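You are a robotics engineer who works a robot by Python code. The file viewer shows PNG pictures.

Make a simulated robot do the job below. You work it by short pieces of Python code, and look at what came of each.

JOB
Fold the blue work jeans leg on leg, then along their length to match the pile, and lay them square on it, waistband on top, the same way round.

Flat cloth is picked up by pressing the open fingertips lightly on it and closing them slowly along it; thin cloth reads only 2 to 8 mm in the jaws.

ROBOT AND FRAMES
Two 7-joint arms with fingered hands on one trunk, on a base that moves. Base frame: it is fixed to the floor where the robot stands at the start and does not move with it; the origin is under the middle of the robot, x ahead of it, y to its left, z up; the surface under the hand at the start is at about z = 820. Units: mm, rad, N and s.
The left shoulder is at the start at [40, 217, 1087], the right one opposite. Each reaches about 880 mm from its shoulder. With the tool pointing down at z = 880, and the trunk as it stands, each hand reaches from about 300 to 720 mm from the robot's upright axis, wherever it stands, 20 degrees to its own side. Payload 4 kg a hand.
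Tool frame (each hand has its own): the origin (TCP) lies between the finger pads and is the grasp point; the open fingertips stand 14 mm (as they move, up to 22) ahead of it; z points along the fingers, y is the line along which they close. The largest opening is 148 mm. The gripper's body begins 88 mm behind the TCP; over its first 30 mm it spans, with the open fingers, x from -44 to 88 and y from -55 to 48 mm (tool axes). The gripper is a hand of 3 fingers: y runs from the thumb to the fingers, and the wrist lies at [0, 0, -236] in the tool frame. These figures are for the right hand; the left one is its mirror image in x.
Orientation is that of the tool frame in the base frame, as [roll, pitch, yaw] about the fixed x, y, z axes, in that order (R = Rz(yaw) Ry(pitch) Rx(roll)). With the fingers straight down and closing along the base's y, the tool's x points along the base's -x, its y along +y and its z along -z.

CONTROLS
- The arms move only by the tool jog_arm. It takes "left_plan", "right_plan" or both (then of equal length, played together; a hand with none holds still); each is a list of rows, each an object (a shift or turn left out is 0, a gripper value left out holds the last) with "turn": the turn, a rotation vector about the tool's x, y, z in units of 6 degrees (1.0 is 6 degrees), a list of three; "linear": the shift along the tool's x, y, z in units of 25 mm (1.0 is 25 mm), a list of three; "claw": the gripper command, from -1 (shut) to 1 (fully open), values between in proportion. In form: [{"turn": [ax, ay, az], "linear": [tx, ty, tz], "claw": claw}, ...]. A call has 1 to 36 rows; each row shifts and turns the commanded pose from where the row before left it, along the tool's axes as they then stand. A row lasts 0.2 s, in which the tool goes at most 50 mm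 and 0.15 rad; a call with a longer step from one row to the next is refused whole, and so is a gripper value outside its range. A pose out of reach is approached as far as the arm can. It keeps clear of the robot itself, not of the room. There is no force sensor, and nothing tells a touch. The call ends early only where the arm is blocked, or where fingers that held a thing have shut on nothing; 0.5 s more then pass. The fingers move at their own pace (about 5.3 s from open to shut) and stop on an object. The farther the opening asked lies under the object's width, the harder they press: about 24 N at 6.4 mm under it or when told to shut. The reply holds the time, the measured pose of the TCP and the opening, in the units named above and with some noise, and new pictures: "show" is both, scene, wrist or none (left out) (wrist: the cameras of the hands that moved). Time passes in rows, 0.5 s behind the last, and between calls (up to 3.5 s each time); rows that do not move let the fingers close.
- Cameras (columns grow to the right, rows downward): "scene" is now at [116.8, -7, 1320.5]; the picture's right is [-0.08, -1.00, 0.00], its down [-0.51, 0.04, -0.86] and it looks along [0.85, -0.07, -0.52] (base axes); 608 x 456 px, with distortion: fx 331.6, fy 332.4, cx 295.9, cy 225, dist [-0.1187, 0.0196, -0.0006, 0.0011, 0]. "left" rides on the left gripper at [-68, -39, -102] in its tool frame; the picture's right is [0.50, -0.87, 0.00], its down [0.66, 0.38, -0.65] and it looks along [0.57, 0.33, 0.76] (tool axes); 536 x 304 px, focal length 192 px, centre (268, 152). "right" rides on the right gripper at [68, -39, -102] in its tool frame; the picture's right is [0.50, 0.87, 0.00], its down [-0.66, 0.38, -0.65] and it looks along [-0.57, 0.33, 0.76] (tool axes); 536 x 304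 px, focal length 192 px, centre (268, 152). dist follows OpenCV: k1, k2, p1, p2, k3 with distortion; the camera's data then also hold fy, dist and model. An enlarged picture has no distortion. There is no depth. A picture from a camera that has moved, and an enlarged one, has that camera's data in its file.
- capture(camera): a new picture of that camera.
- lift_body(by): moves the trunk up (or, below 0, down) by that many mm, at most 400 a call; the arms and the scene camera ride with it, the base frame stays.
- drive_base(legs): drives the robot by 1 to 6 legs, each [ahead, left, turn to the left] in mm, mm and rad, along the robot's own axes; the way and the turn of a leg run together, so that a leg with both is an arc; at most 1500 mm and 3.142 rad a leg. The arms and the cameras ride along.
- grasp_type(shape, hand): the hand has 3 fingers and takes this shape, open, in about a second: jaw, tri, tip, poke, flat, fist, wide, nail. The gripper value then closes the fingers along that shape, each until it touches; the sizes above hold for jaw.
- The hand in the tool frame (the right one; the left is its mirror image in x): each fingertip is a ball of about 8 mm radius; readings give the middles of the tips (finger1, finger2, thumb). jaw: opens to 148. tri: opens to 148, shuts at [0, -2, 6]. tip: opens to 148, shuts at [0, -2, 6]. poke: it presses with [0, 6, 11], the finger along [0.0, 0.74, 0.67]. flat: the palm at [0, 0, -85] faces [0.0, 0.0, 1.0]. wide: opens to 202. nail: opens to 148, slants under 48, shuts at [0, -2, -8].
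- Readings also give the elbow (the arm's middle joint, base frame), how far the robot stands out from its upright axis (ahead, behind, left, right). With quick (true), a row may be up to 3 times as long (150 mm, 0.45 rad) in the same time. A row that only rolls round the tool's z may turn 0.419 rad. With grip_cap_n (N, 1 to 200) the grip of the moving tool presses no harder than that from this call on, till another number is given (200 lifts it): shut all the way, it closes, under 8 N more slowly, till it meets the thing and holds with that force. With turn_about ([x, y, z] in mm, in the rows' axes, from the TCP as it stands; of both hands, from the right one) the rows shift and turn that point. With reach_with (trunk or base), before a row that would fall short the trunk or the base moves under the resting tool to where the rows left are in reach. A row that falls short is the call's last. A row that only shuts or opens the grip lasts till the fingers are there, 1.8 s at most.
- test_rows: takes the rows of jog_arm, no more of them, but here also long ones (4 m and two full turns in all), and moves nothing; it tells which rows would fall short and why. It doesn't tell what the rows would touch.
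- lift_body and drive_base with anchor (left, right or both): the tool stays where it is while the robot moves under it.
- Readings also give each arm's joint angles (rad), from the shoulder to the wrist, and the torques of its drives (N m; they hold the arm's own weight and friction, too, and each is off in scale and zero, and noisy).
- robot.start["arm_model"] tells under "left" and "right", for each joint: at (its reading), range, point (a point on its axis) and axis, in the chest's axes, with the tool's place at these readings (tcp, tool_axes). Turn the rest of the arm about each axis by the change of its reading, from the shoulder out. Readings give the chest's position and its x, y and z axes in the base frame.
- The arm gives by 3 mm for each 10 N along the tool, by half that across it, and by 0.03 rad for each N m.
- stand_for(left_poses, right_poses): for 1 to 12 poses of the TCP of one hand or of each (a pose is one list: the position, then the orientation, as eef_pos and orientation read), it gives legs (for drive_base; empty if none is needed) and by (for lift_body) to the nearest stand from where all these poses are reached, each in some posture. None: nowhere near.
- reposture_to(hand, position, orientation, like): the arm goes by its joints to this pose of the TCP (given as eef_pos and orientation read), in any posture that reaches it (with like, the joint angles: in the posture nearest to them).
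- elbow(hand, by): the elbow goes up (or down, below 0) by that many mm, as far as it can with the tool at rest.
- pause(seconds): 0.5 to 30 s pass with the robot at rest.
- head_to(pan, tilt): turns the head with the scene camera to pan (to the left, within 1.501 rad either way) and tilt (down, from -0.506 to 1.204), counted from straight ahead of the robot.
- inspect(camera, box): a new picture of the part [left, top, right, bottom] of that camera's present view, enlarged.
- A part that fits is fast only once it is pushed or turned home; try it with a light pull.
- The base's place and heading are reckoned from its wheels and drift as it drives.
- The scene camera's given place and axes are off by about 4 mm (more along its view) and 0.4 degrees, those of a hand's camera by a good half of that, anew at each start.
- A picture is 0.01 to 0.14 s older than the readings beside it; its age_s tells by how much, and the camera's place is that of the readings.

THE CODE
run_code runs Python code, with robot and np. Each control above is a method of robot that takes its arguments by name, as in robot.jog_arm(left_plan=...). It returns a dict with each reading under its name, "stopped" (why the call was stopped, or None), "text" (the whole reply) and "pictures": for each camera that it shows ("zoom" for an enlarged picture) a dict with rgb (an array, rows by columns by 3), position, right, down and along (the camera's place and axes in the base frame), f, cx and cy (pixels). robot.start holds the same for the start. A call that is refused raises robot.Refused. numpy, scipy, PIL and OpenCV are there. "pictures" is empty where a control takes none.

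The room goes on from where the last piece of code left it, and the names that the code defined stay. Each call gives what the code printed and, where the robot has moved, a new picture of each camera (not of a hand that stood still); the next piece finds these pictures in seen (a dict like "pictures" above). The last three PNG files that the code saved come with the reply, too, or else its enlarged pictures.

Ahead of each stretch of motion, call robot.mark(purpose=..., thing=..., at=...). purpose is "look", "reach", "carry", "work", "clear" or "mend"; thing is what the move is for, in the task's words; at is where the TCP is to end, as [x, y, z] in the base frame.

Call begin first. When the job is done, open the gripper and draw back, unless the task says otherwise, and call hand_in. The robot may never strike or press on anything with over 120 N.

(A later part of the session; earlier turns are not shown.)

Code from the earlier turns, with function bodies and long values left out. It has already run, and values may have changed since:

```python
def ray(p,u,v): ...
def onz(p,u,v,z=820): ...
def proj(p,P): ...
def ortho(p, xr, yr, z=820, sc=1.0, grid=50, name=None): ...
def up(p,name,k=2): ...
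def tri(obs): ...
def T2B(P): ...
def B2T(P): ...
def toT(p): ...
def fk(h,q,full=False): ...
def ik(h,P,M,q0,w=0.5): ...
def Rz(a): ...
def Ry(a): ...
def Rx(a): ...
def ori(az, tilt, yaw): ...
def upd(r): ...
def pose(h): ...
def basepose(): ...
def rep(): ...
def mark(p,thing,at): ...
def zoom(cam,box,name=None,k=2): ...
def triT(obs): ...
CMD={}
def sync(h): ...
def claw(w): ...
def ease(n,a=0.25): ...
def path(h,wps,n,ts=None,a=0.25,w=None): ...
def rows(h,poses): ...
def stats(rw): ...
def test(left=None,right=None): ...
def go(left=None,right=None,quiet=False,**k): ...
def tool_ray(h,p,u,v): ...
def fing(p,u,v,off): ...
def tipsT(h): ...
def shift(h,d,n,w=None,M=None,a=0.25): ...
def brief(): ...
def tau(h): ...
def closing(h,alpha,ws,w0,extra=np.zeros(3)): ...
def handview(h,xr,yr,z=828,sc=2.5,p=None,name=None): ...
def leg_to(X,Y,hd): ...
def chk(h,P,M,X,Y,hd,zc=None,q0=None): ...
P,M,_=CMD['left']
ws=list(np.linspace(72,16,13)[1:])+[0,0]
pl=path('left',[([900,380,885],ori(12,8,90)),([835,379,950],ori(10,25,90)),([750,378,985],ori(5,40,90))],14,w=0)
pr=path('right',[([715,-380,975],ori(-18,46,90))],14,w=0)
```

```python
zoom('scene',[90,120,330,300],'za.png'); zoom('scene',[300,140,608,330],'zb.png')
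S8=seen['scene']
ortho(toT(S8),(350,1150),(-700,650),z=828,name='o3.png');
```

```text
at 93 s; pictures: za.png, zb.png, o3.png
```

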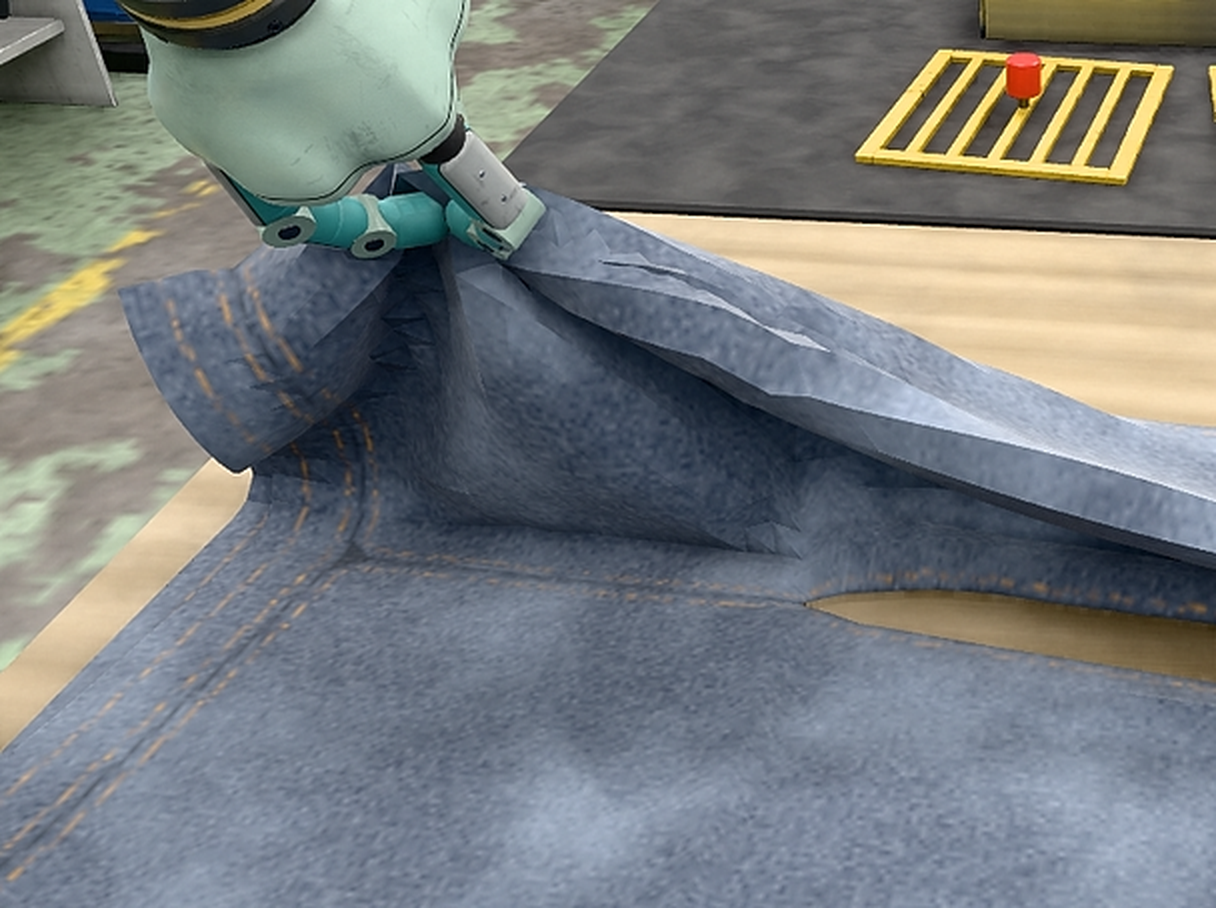

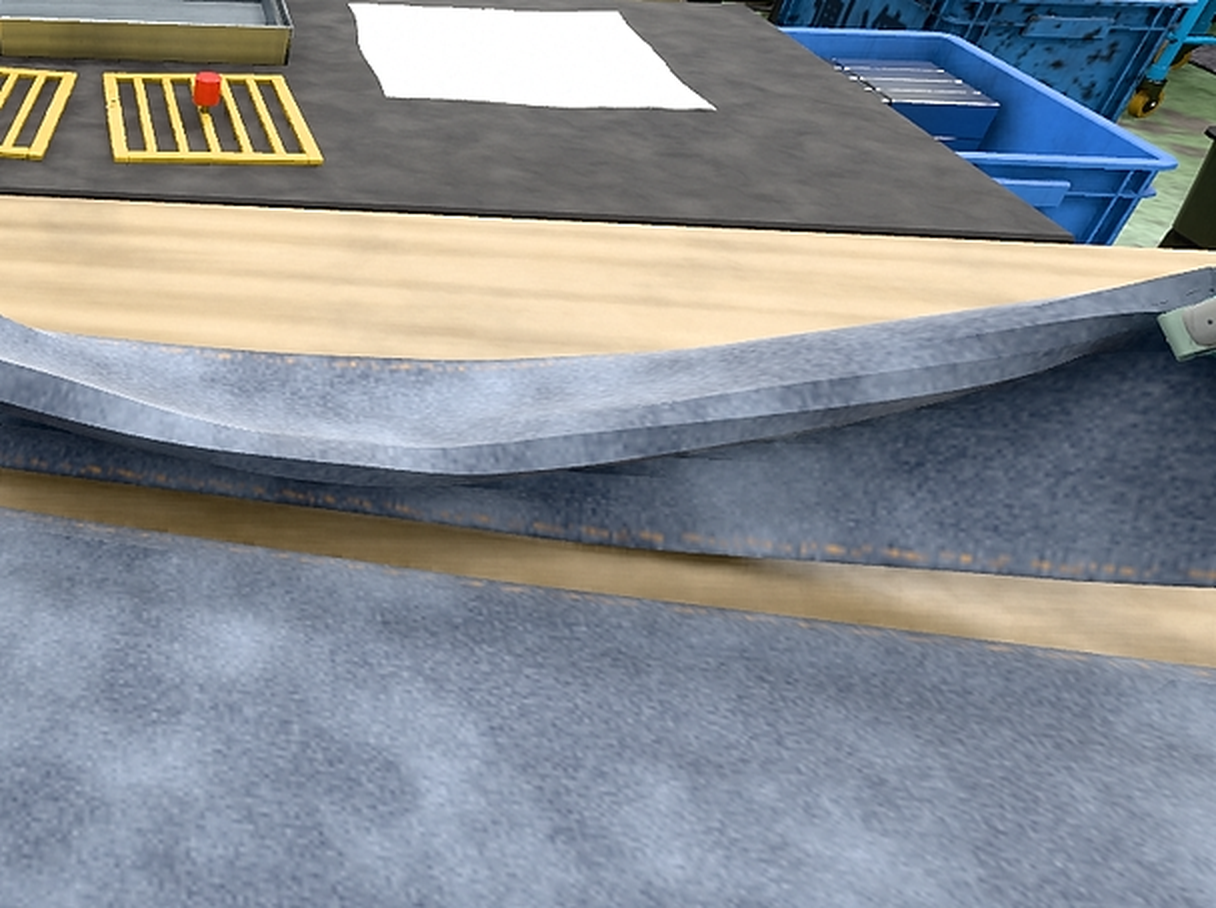

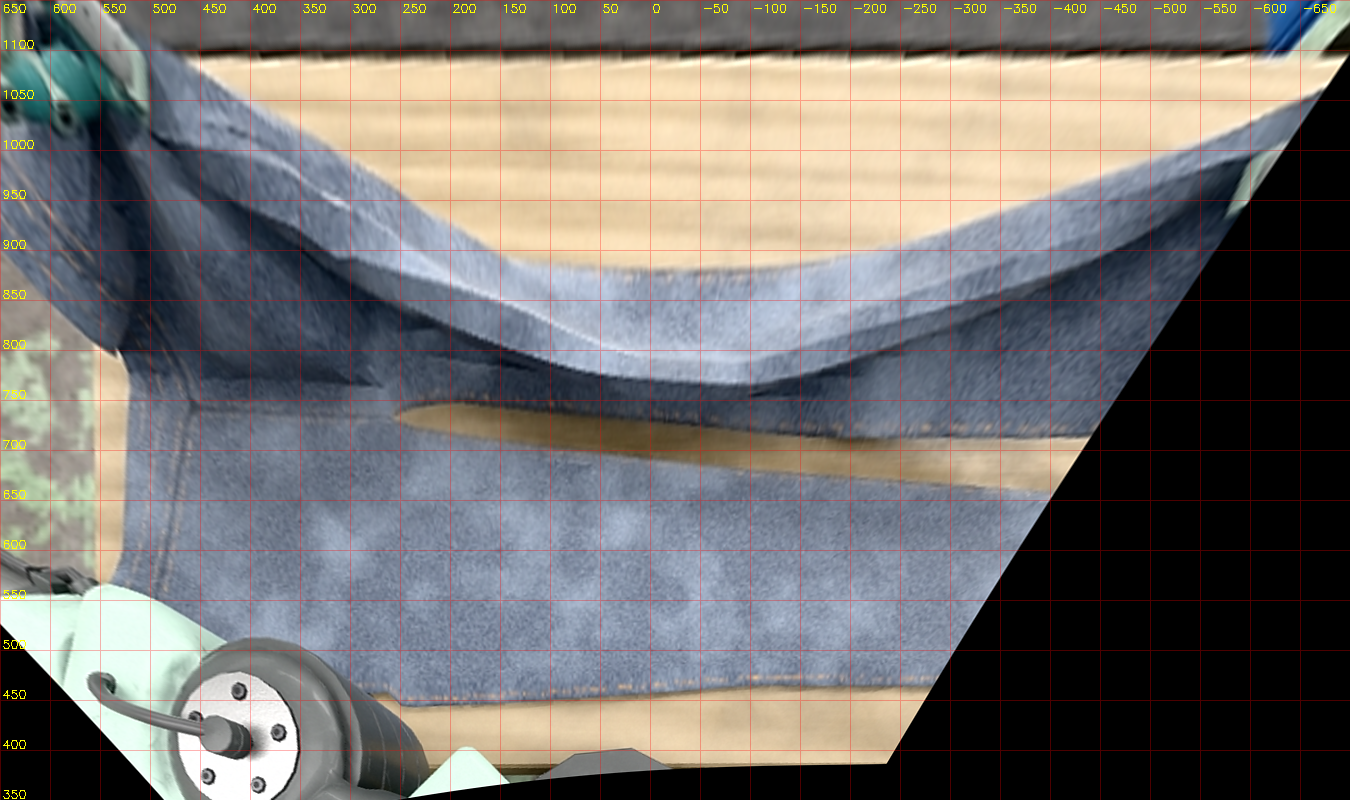

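```python
mark('work','far leg, folded onto the near leg',[750,378,985])
r=upd(robot.drive_base(legs=[leg_to(85,-15,0)],anchor='both')); rep()
r=upd(robot.head_to(pan=0.0,tilt=0.72))
sync('left');sync('right')
```

```text
t 99.9 stopped None base (array([ 83.68, -17.47]), np.float64(-0.5830990537428201)) chest z 1001.1
left [749.28 373.12 987.1 ] z [ 0.64  0.05 -0.77] y [-0.77 -0.06 -0.64] w 16.2 
   q [ 1.67  0.91 -1.15  1.46 -2.54  1.81  0.01] tau [17.89  1.68  7.09  0.71 -0.56 -0.65 -0.33] elb [ 373.66  468.34 1038.  ] 
   tips [ -6.9   5.3   2.4   7.6   5.3   2.6  -0.1 -11.1   4.3]
right [ 710.22 -385.62  974.6 ] z [ 0.68 -0.23 -0.7 ] y [-0.66  0.22 -0.72] w 17.0 
   q [ 1.94  0.96 -1.64  1.79 -2.56  1.7   0.64] tau [15.12 -3.4   6.98 -1.13 -1.12 -0.37 -0.08] elb [ 341.94 -515.89 1084.  ] 
   tips [  8.9   4.8   1.5  -8.5   5.3   1.3   0.2 -10.2   3.5]
at 102 s; pictures: scene, right, left
```

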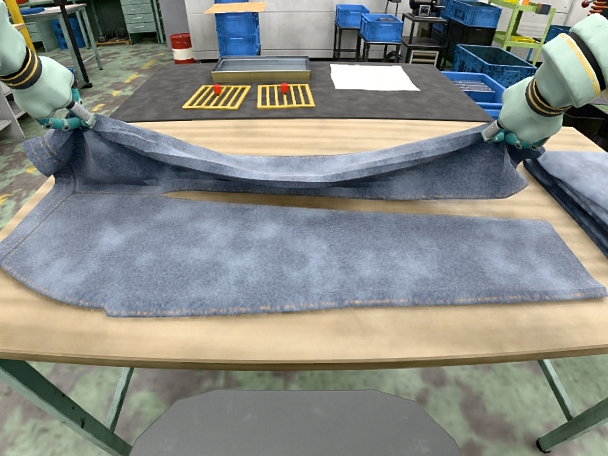

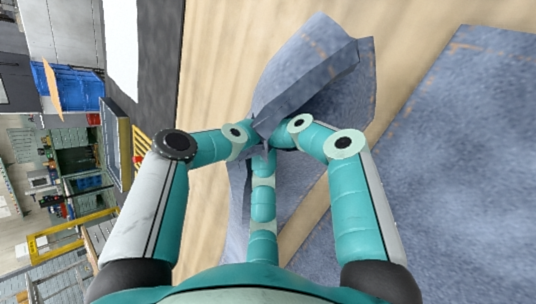

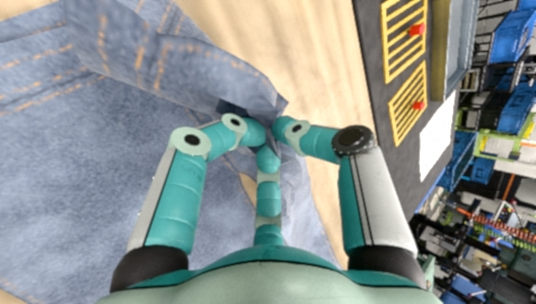

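```python
pl=path('left',[([715,382,995],ori(0,46,90))],7,w=0)
pr=path('right',[([655,-424,985],ori(-5,48,90))],7,w=0)
r=go(pl,pr)
zoom('scene',[0,70,304,280],'za.png'); zoom('scene',[304,70,608,280],'zb.png')
S9=seen['scene']
ortho(toT(robot.capture(camera='scene')['pictures']['scene']),(350,1150),(-700,650),z=828,name='o3.png');
```

```text
left err [-0.03 -1.96 -0.2 ] rot [-0.29  0.07  0.09] w 16.2
right err [-0.34  1.34 -0.3 ] rot [-0.01 -0.1   0.28] w 16.7
["left joints allow a turn about the tool's z of: [3.316, -3.142]", "right joints allow a turn about the tool's z of: [2.967, -3.665]"]
t 103.5 stopped None base (array([ 83.68, -17.47]), np.float64(-0.5830990537428201)) chest z 1001.1
left [714.97 380.04 994.8 ] z [ 0.72 -0.   -0.7 ] y [-0.7  -0.   -0.72] w 16.2 
   q [ 1.59  1.05 -1.06  1.68 -2.48  1.71  0.04] tau [15.47  4.33  7.64 -0.62 -1.34 -0.91 -0.28] elb [ 332.58  502.99 1020.  ] 
   tips [ -6.9   5.3   2.4   9.    5.    1.9  -0.1 -11.1   4.3]
right [ 654.66 -422.66  984.7 ] z [ 0.74 -0.06 -0.67] y [-0.67  0.05 -0.74] w 16.7 
   q [ 1.94  1.23 -1.55  1.95 -2.37  1.52  0.39] tau [11.02 -2.09  7.05 -2.22 -1.63 -0.31 -0.1 ] elb [ 263.05 -567.76 1057.  ] 
   tips [  7.8   5.    2.2  -8.5   5.3   1.3  -1.  -10.    4. ]
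at 104 s; pictures: scene, right, left, za.png, zb.png, o3.png
```

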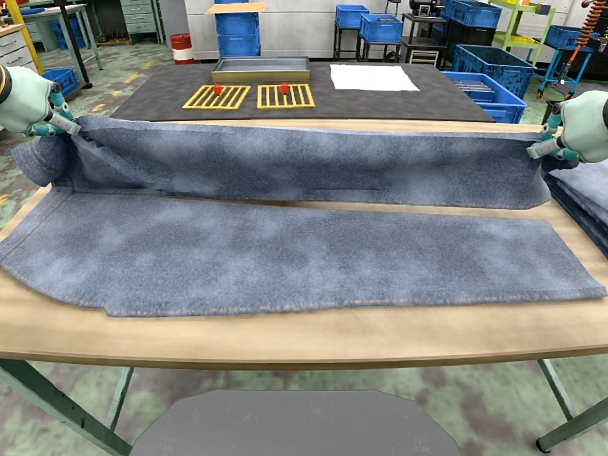

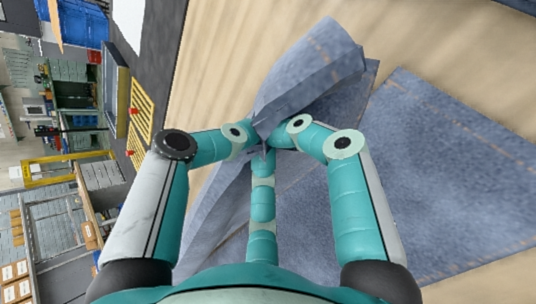

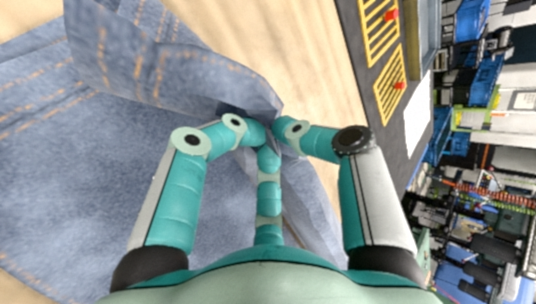

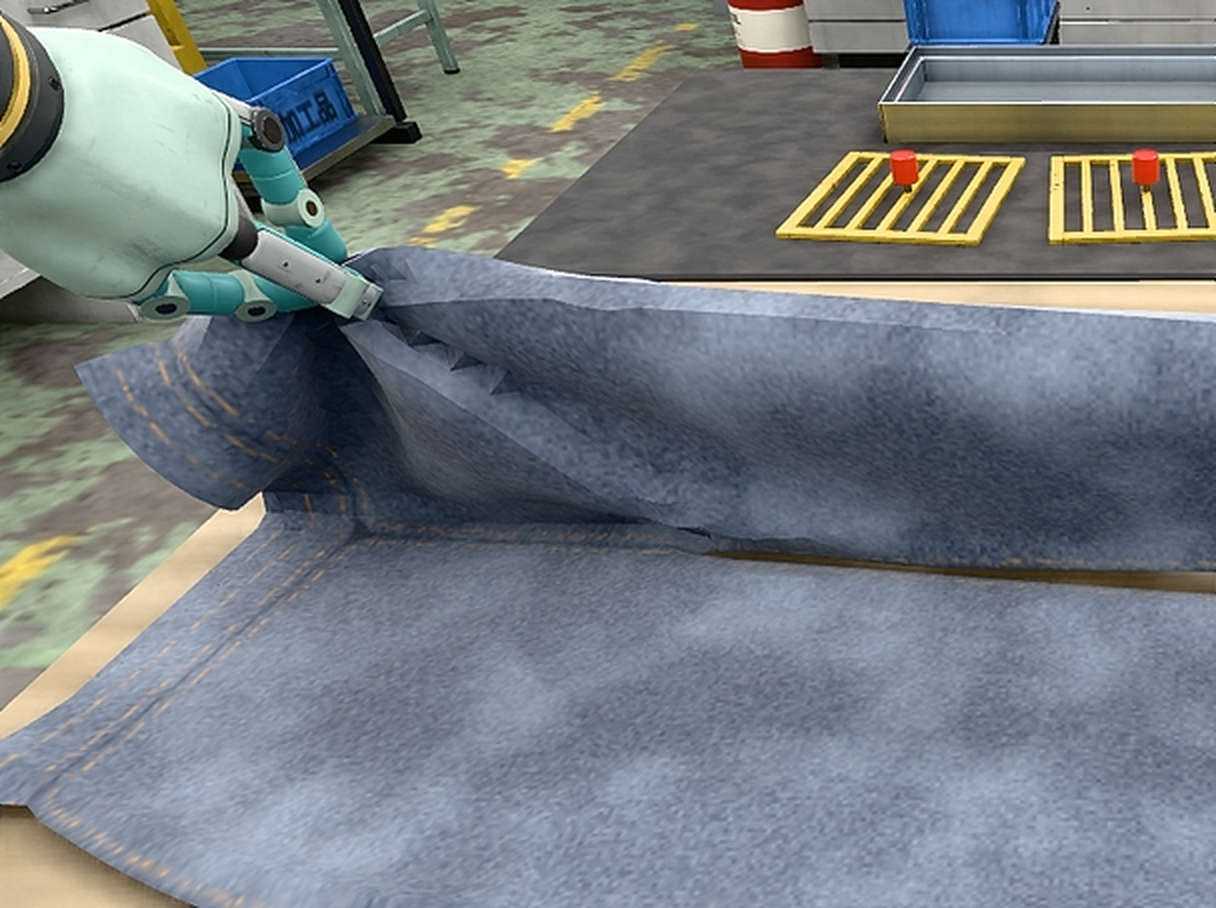

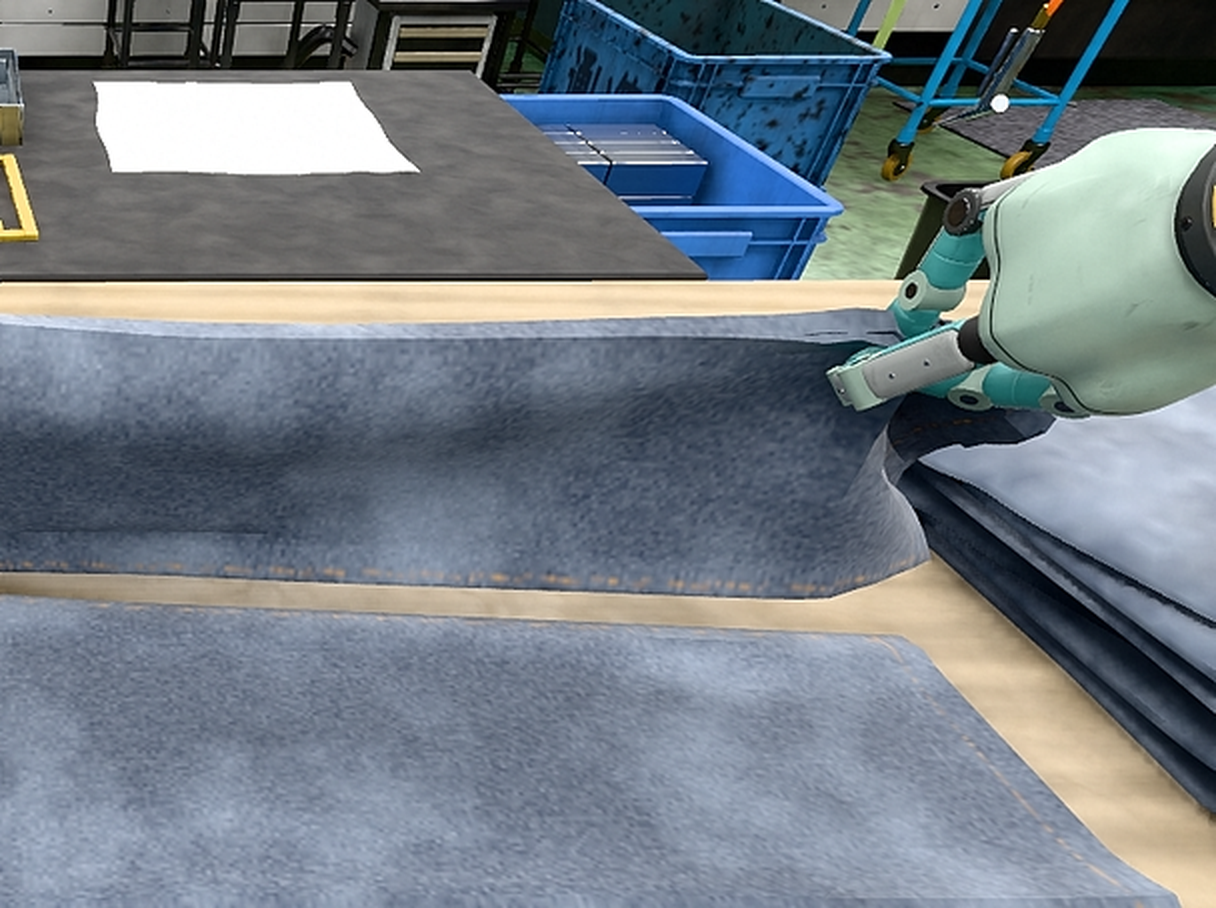

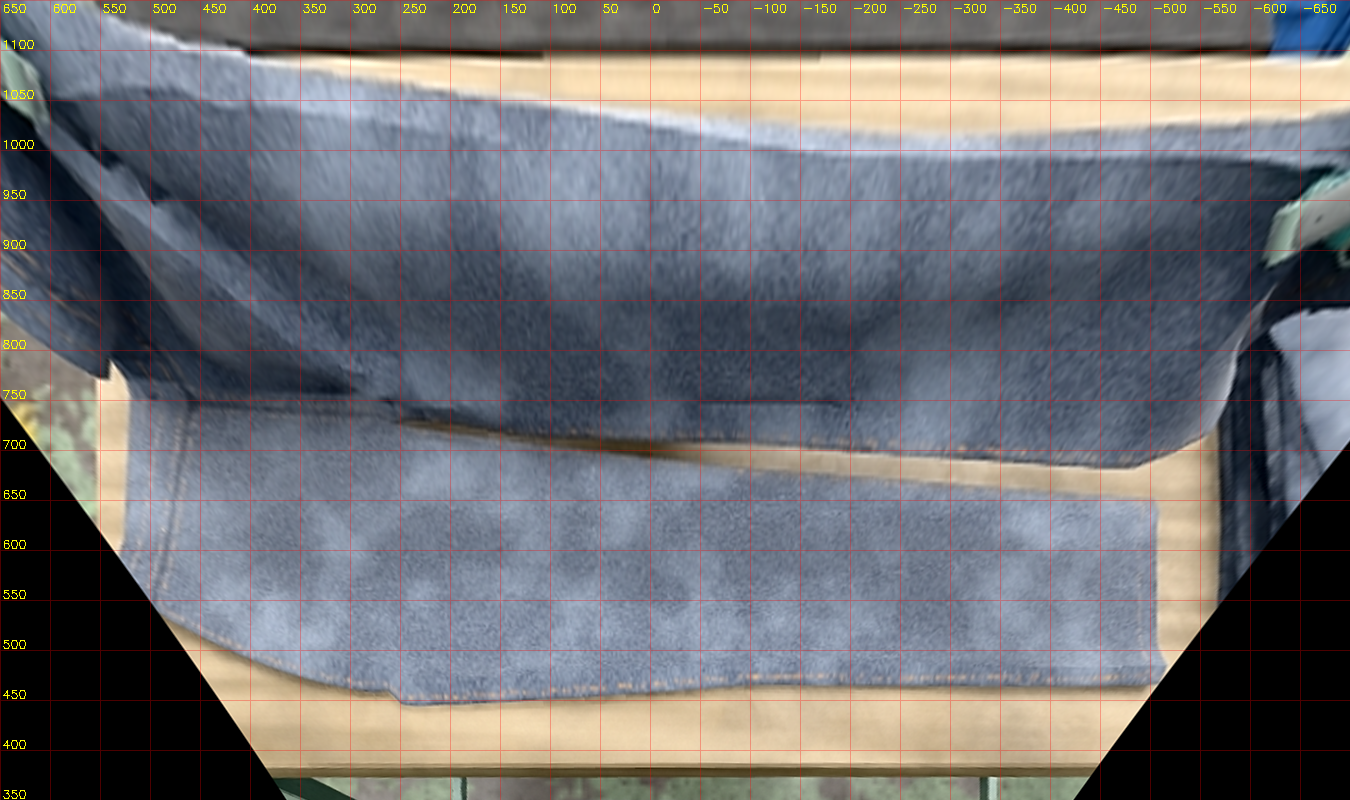

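```python
ts=[0,0.36,0.72,1]
pl=path('left',[([650,382,968],ori(0,48,90)),([592,382,912],ori(0,50,90)),([566,382,866],ori(0,50,90))],14,ts=ts,w=0)
pr=path('right',[([612,-425,950],ori(-3,49,90)),([553,-425,902],ori(-3,50,90)),([518,-425,866],ori(-3,50,90))],14,ts=ts,w=0)
test(pl,pr)
mark('work','far leg, folded onto the near leg',[566,382,866])
r=go(pl,pr)
ortho(toT(robot.capture(camera='scene')['pictures']['scene']),(350,1150),(-700,650),z=832,name='o3.png');
```

```text
{'left_plan': (np.float64(22.5), np.float64(0.009)), 'right_plan': (np.float64(21.2), np.float64(0.01))}
every row is in reach
left fingertips at the last pose, as now bent (base frame): [[595.0, 340.0, 860.0], [594.0, 324.0, 860.0], [607.0, 332.0, 871.0]]
right fingertips at the last pose, as now bent (base frame): [[478.0, -474.0, 861.0], [480.0, -457.0, 861.0], [490.0, -467.0, 871.0]]
left err [-0.52 -1.32  0.7 ] rot [-0.29 -0.22 -0.37] w 16.2
right err [-0.45  1.42  0.9 ] rot [-0.13 -0.28  0.46] w 16.5
["left joints allow a turn about the tool's z of: [3.665, -2.269]", "right joints allow a turn about the tool's z of: [2.269, -3.665]"]
t 107.5 stopped None base (array([ 83.68, -17.47]), np.float64(-0.5830990537428201)) chest z 1001.2
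left [565.48 380.68 866.7 ] z [ 0.77 -0.01 -0.64] y [-0.64  0.   -0.77] w 16.2 
   q [ 1.13  1.54 -1.04  2.35 -2.56  1.25  0.63] tau [ 7.37  8.12  6.93 -0.74 -0.93  0.09 -0.23] elb [170.87 563.5  999.  ] 
   tips [ -6.9   5.3   2.4   7.6   4.1   2.3  -0.1 -11.1   4.3]
right [ 517.55 -423.58  866.9 ] z [ 0.77 -0.04 -0.64] y [-0.64  0.03 -0.77] w 16.5 
   q [ 1.7   1.64 -1.62  2.48 -2.6   1.29  0.68] tau [ 4.51  0.3   5.79 -1.4  -1.22  0.09 -0.08] elb [ 124.25 -599.63 1001.  ] 
   tips [  7.8   5.    2.2  -8.5   5.3   1.3  -1.  -10.    4. ]
at 108 s; pictures: scene, right, left, o3.png
```

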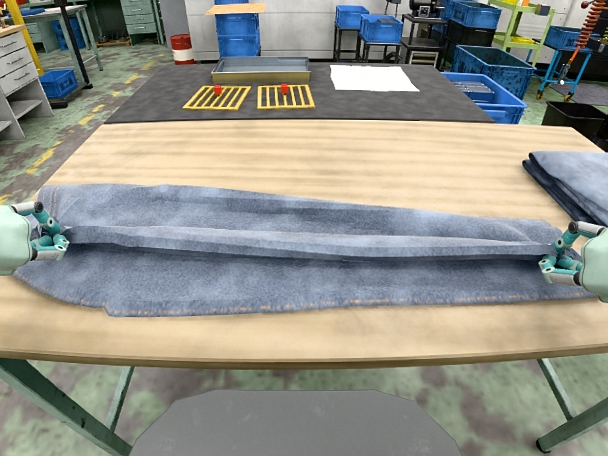

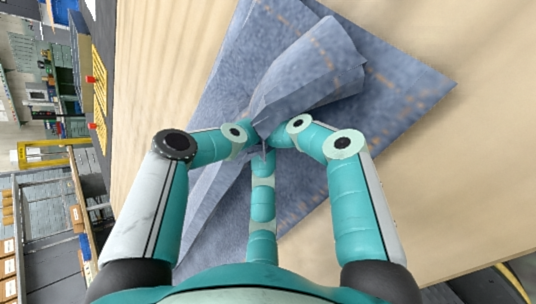

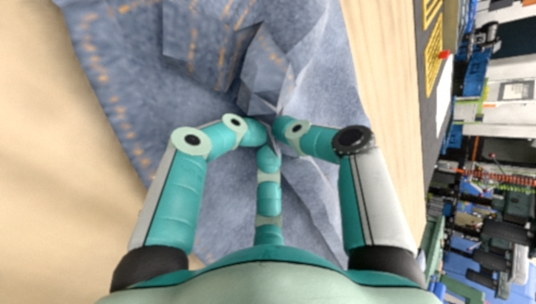

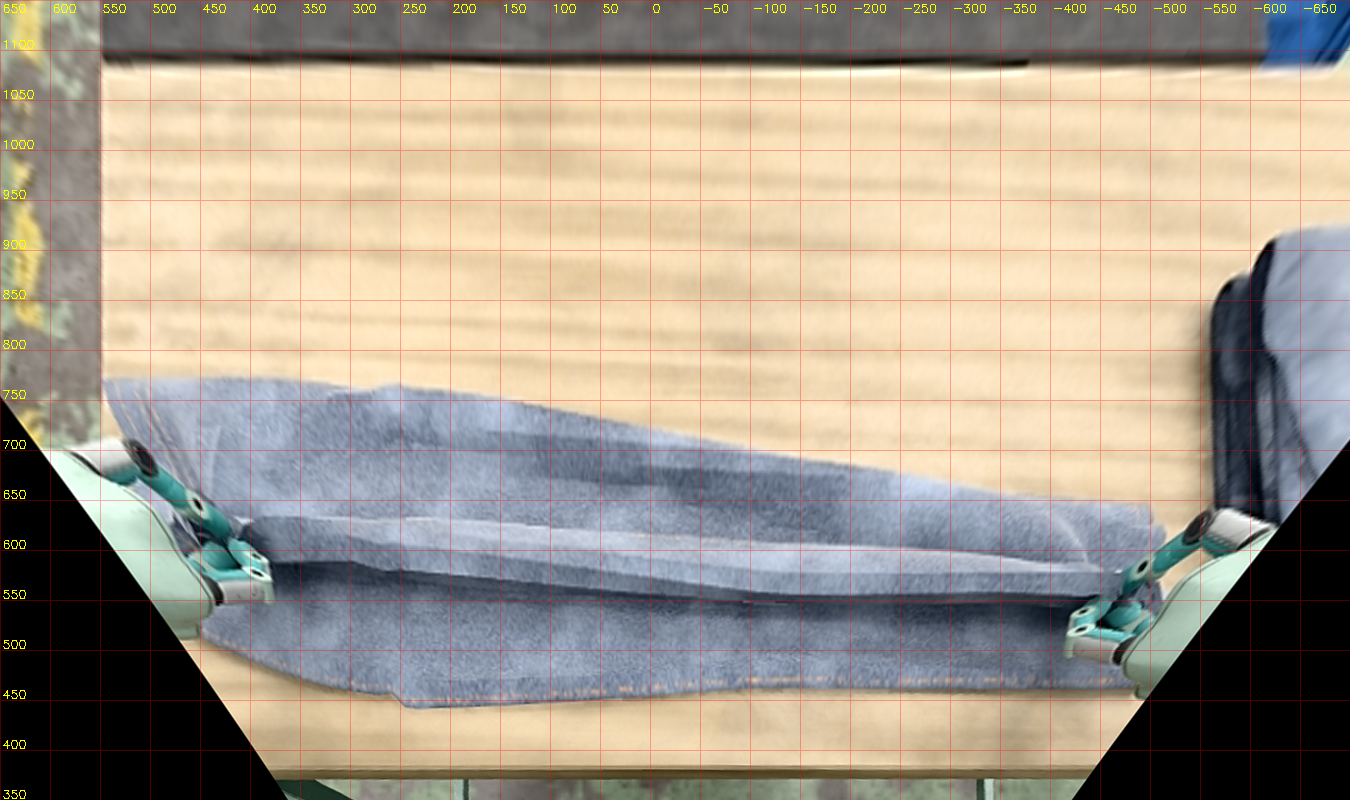

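```python
zoom('scene',[0,160,220,320],'za.png'); zoom('scene',[390,170,608,330],'zb.png'); zoom('left',[40,0,440,304],'zl.png');
```

```text
at 108 s; pictures: za.png, zb.png, zl.png
```

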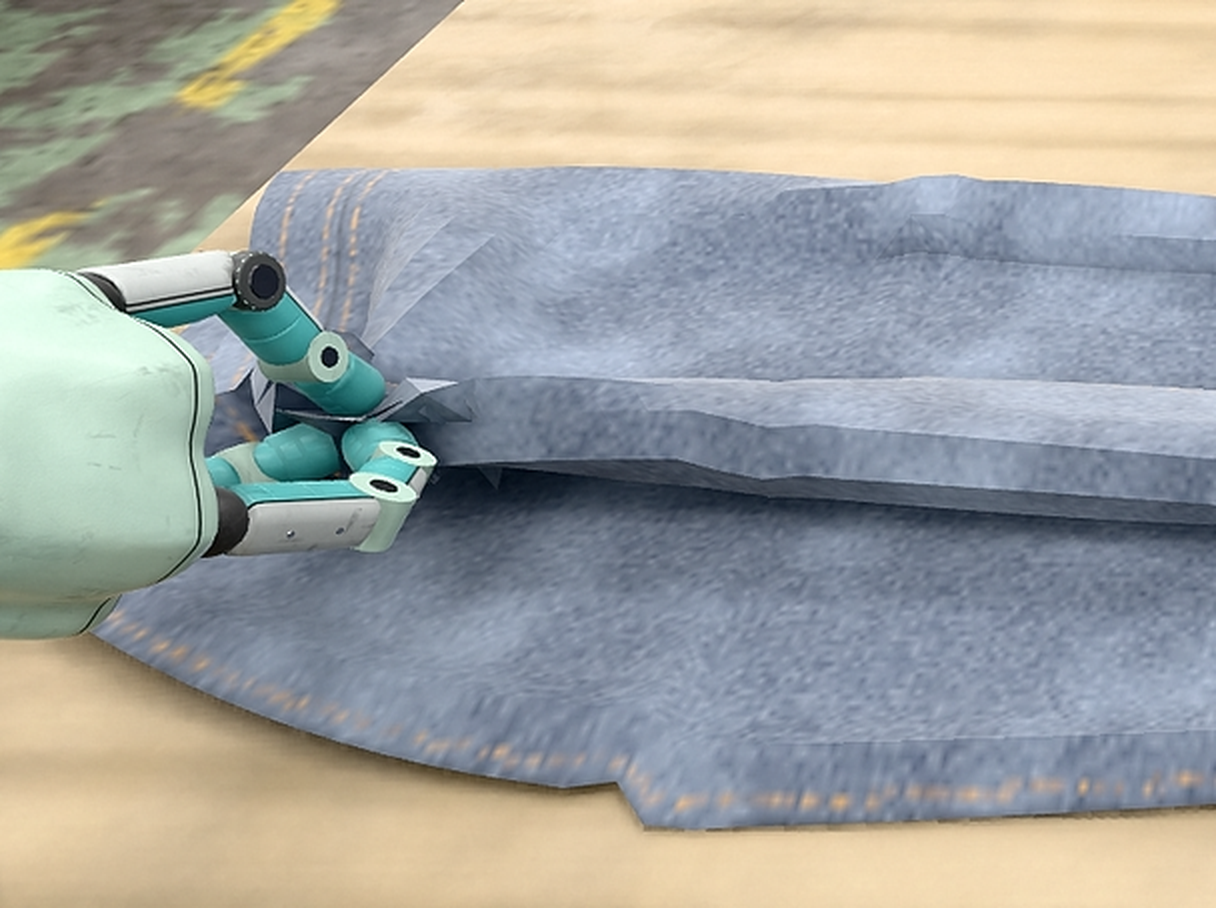

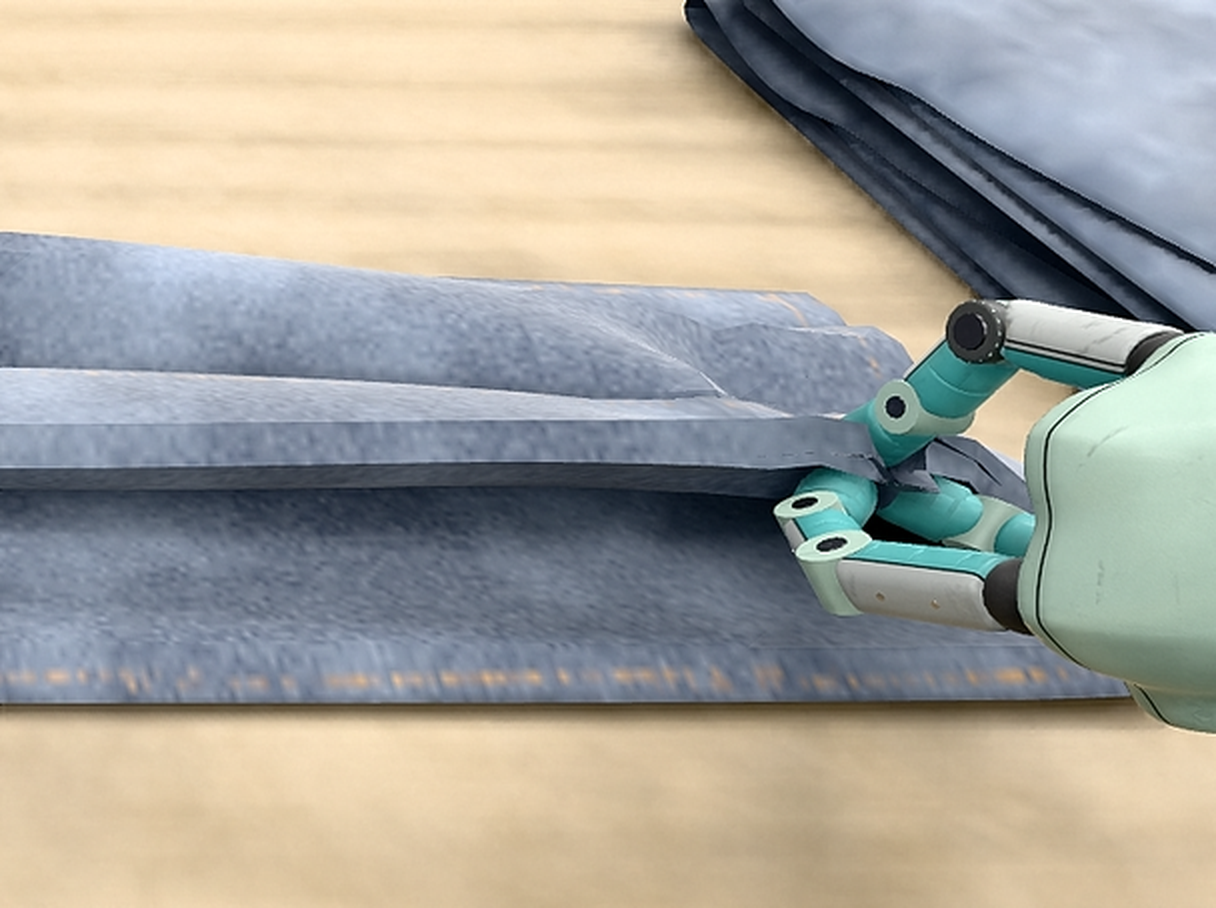

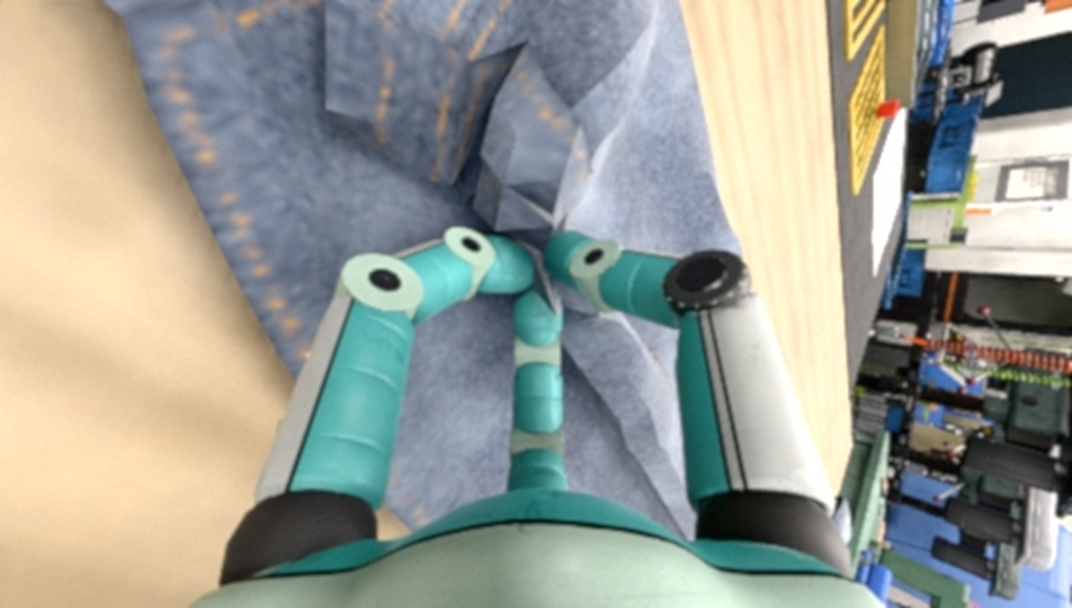

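```python
pl=path('left',[([550,380,864],None)],4,w=0); pr=path('right',[([516,-423,864],None)],4,w=0)
for i in range(11):
    pl.append((pl[3][0]+[-0.5*(i+1),0,0.6*(i+1)],pl[3][1],64)); pr.append((pr[3][0]+[-0.5*(i+1),0,0.5*(i+1)],pr[3][1],64))
test(pl,pr)
mark('clear','far leg of the jeans',[545,380,870])
r=go(pl,pr,quiet=True)
zoom('scene',[0,160,304,340],'za.png'); zoom('scene',[304,160,608,340],'zb.png')
ortho(toT(robot.capture(camera='scene')['pictures']['scene']),(350,1150),(-700,650),z=832,name='o3.png');
```

```text
{'left_plan': (np.float64(5.4), np.float64(0.0)), 'right_plan': (np.float64(1.2), np.float64(0.0))}
every row is in reach
left fingertips at the last pose, as now bent (base frame): [[573.0, 340.0, 865.0], [573.0, 325.0, 866.0], [584.0, 332.0, 876.0]]
right fingertips at the last pose, as now bent (base frame): [[470.0, -471.0, 864.0], [473.0, -454.0, 864.0], [483.0, -465.0, 875.0]]
left err [-0.49  0.56 -0.4 ] rot [-0.23  0.   -0.14] w 64.0
right err [0.34 1.56 0.  ] rot [-0.13 -0.22  0.17] w 63.7
["left joints allow a turn about the tool's z of: [3.665, -2.269]", "right joints allow a turn about the tool's z of: [2.269, -3.665]"]
at 112 s; pictures: scene, right, left, za.png, zb.png, o3.png
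```

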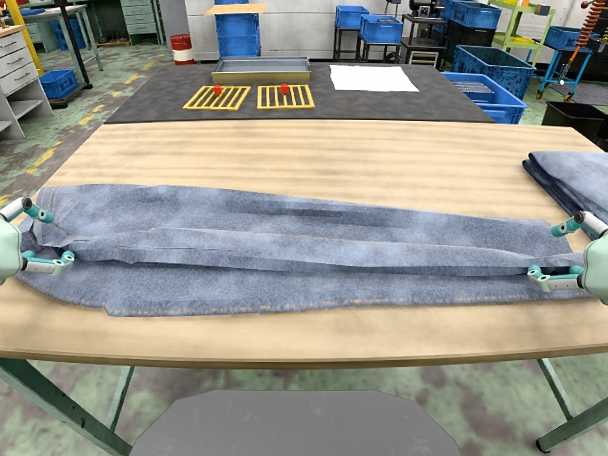

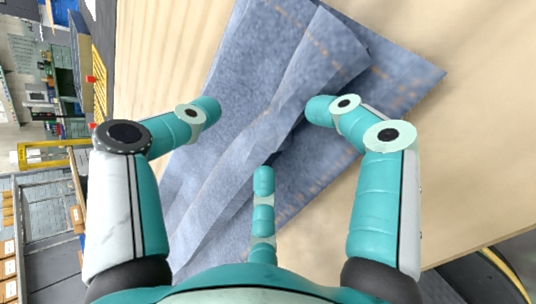

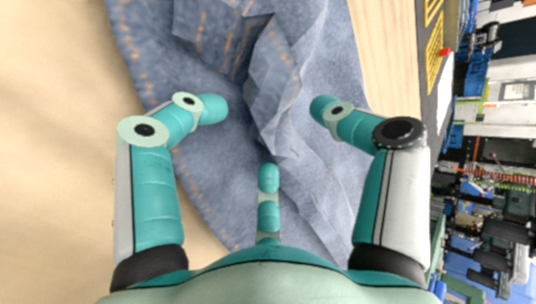

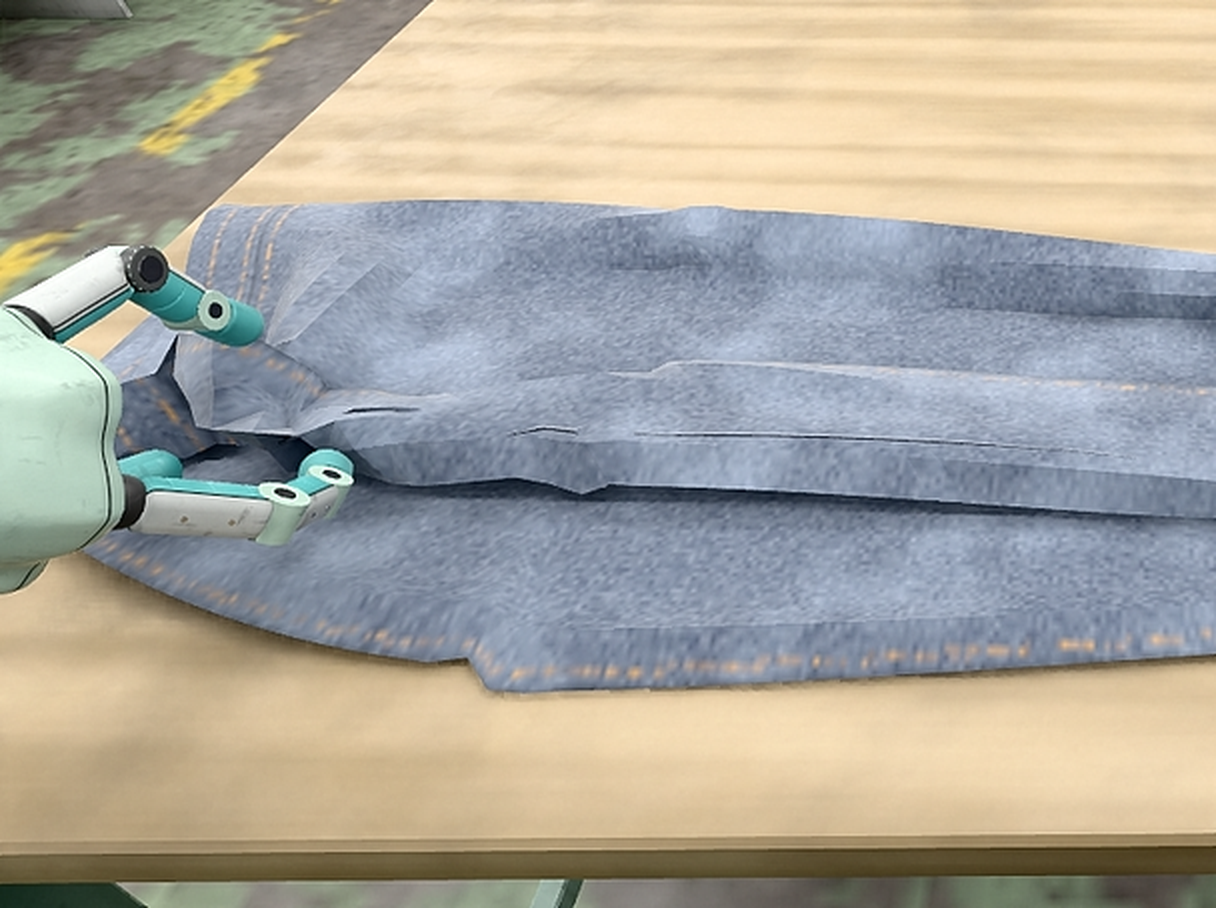

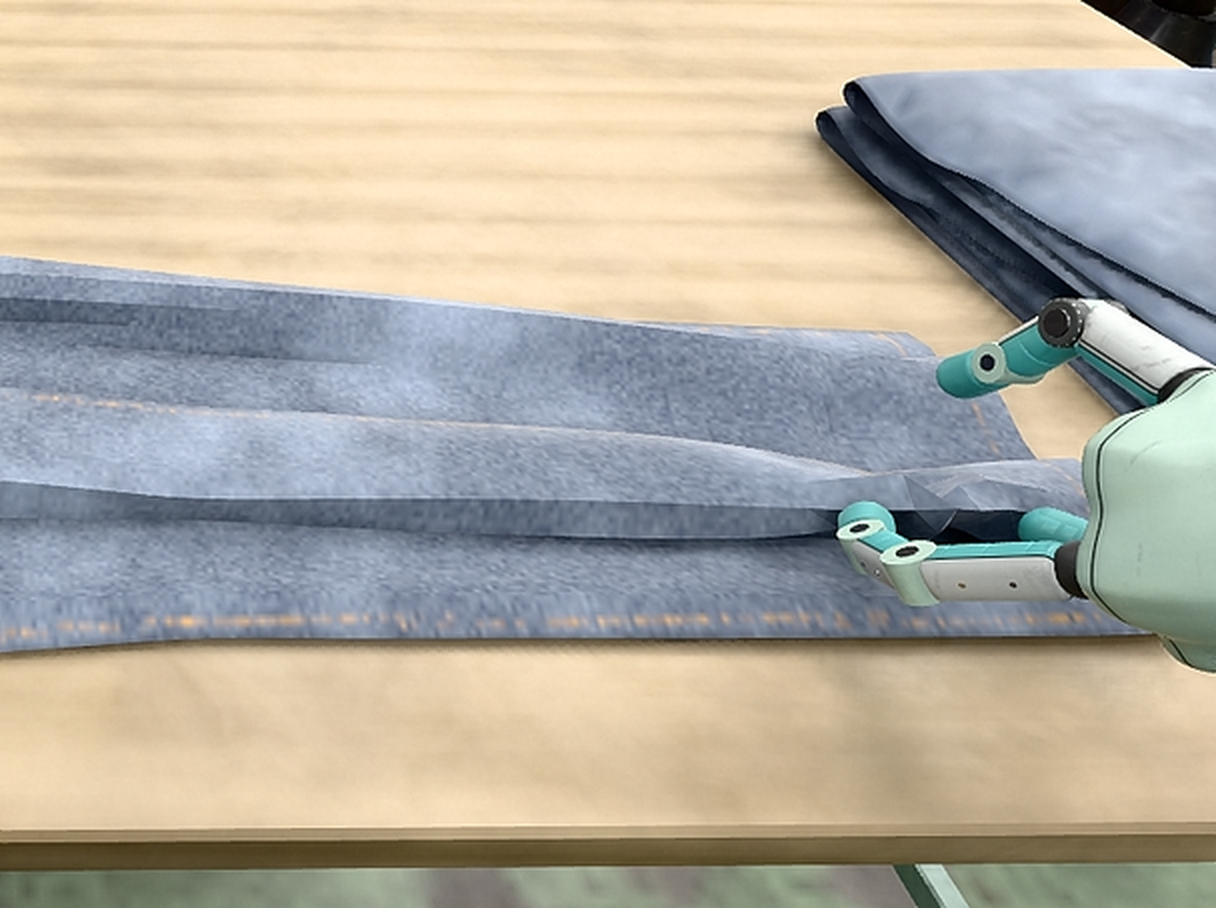

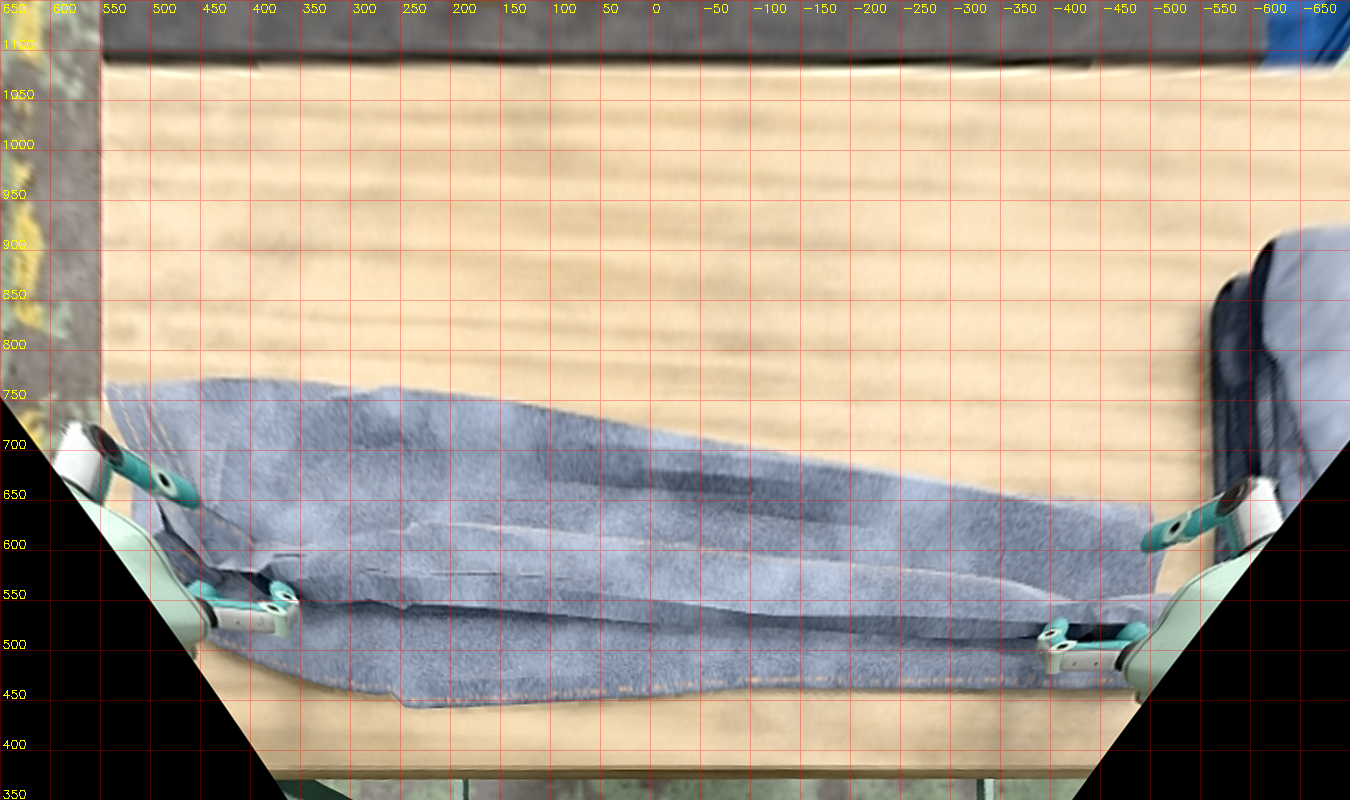

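```python
mark('clear','far leg of the jeans',[545,380,990])
r=upd(robot.lift_body(by=120)); rep(); sync('left'); sync('right')
S10=robot.capture(camera='scene')['pictures']['scene']
ortho(toT(S10),(350,900),(-700,650),z=835,name='o3.png')
L6=robot.capture(camera='left')['pictures']['left']; up(L6,'l.png')
handview('left',(440,780),(240,580),z=838,name='o.png',sc=2.5,p=L6);
```

```text
t 114.4 stopped None base (array([ 83.68, -17.47]), np.float64(-0.5830990537428201)) chest z 1119.9
left [544.23 380.38 988.7 ] z [ 0.77 -0.   -0.64] y [-0.64 -0.   -0.77] w 64.0 
   q [ 1.13  1.59 -1.05  2.41 -2.55  1.24  0.66] tau [ 7.14  7.73  6.85 -0.03 -0.32 -0.36 -0.34] elb [ 151.6   565.88 1127.  ] 
   tips [-35.6  20.3   5.5  34.8  20.8   5.1  -0.3 -39.9   5.8]
right [ 510.76 -421.64  988.1 ] z [ 0.76 -0.04 -0.64] y [-0.64  0.03 -0.77] w 64.0 
   q [ 1.77  1.65 -1.67  2.5  -2.6   1.33  0.67] tau [ 5.02 -3.03  5.87  0.32 -0.58 -0.3  -0.12] elb [ 121.26 -599.88 1118.  ] 
   tips [ 35.4  20.5   6.3 -35.   20.3   6.1   0.  -39.7   5.9]
at 114 s; pictures: scene, right, left, o3.png, l.png, o.png
```

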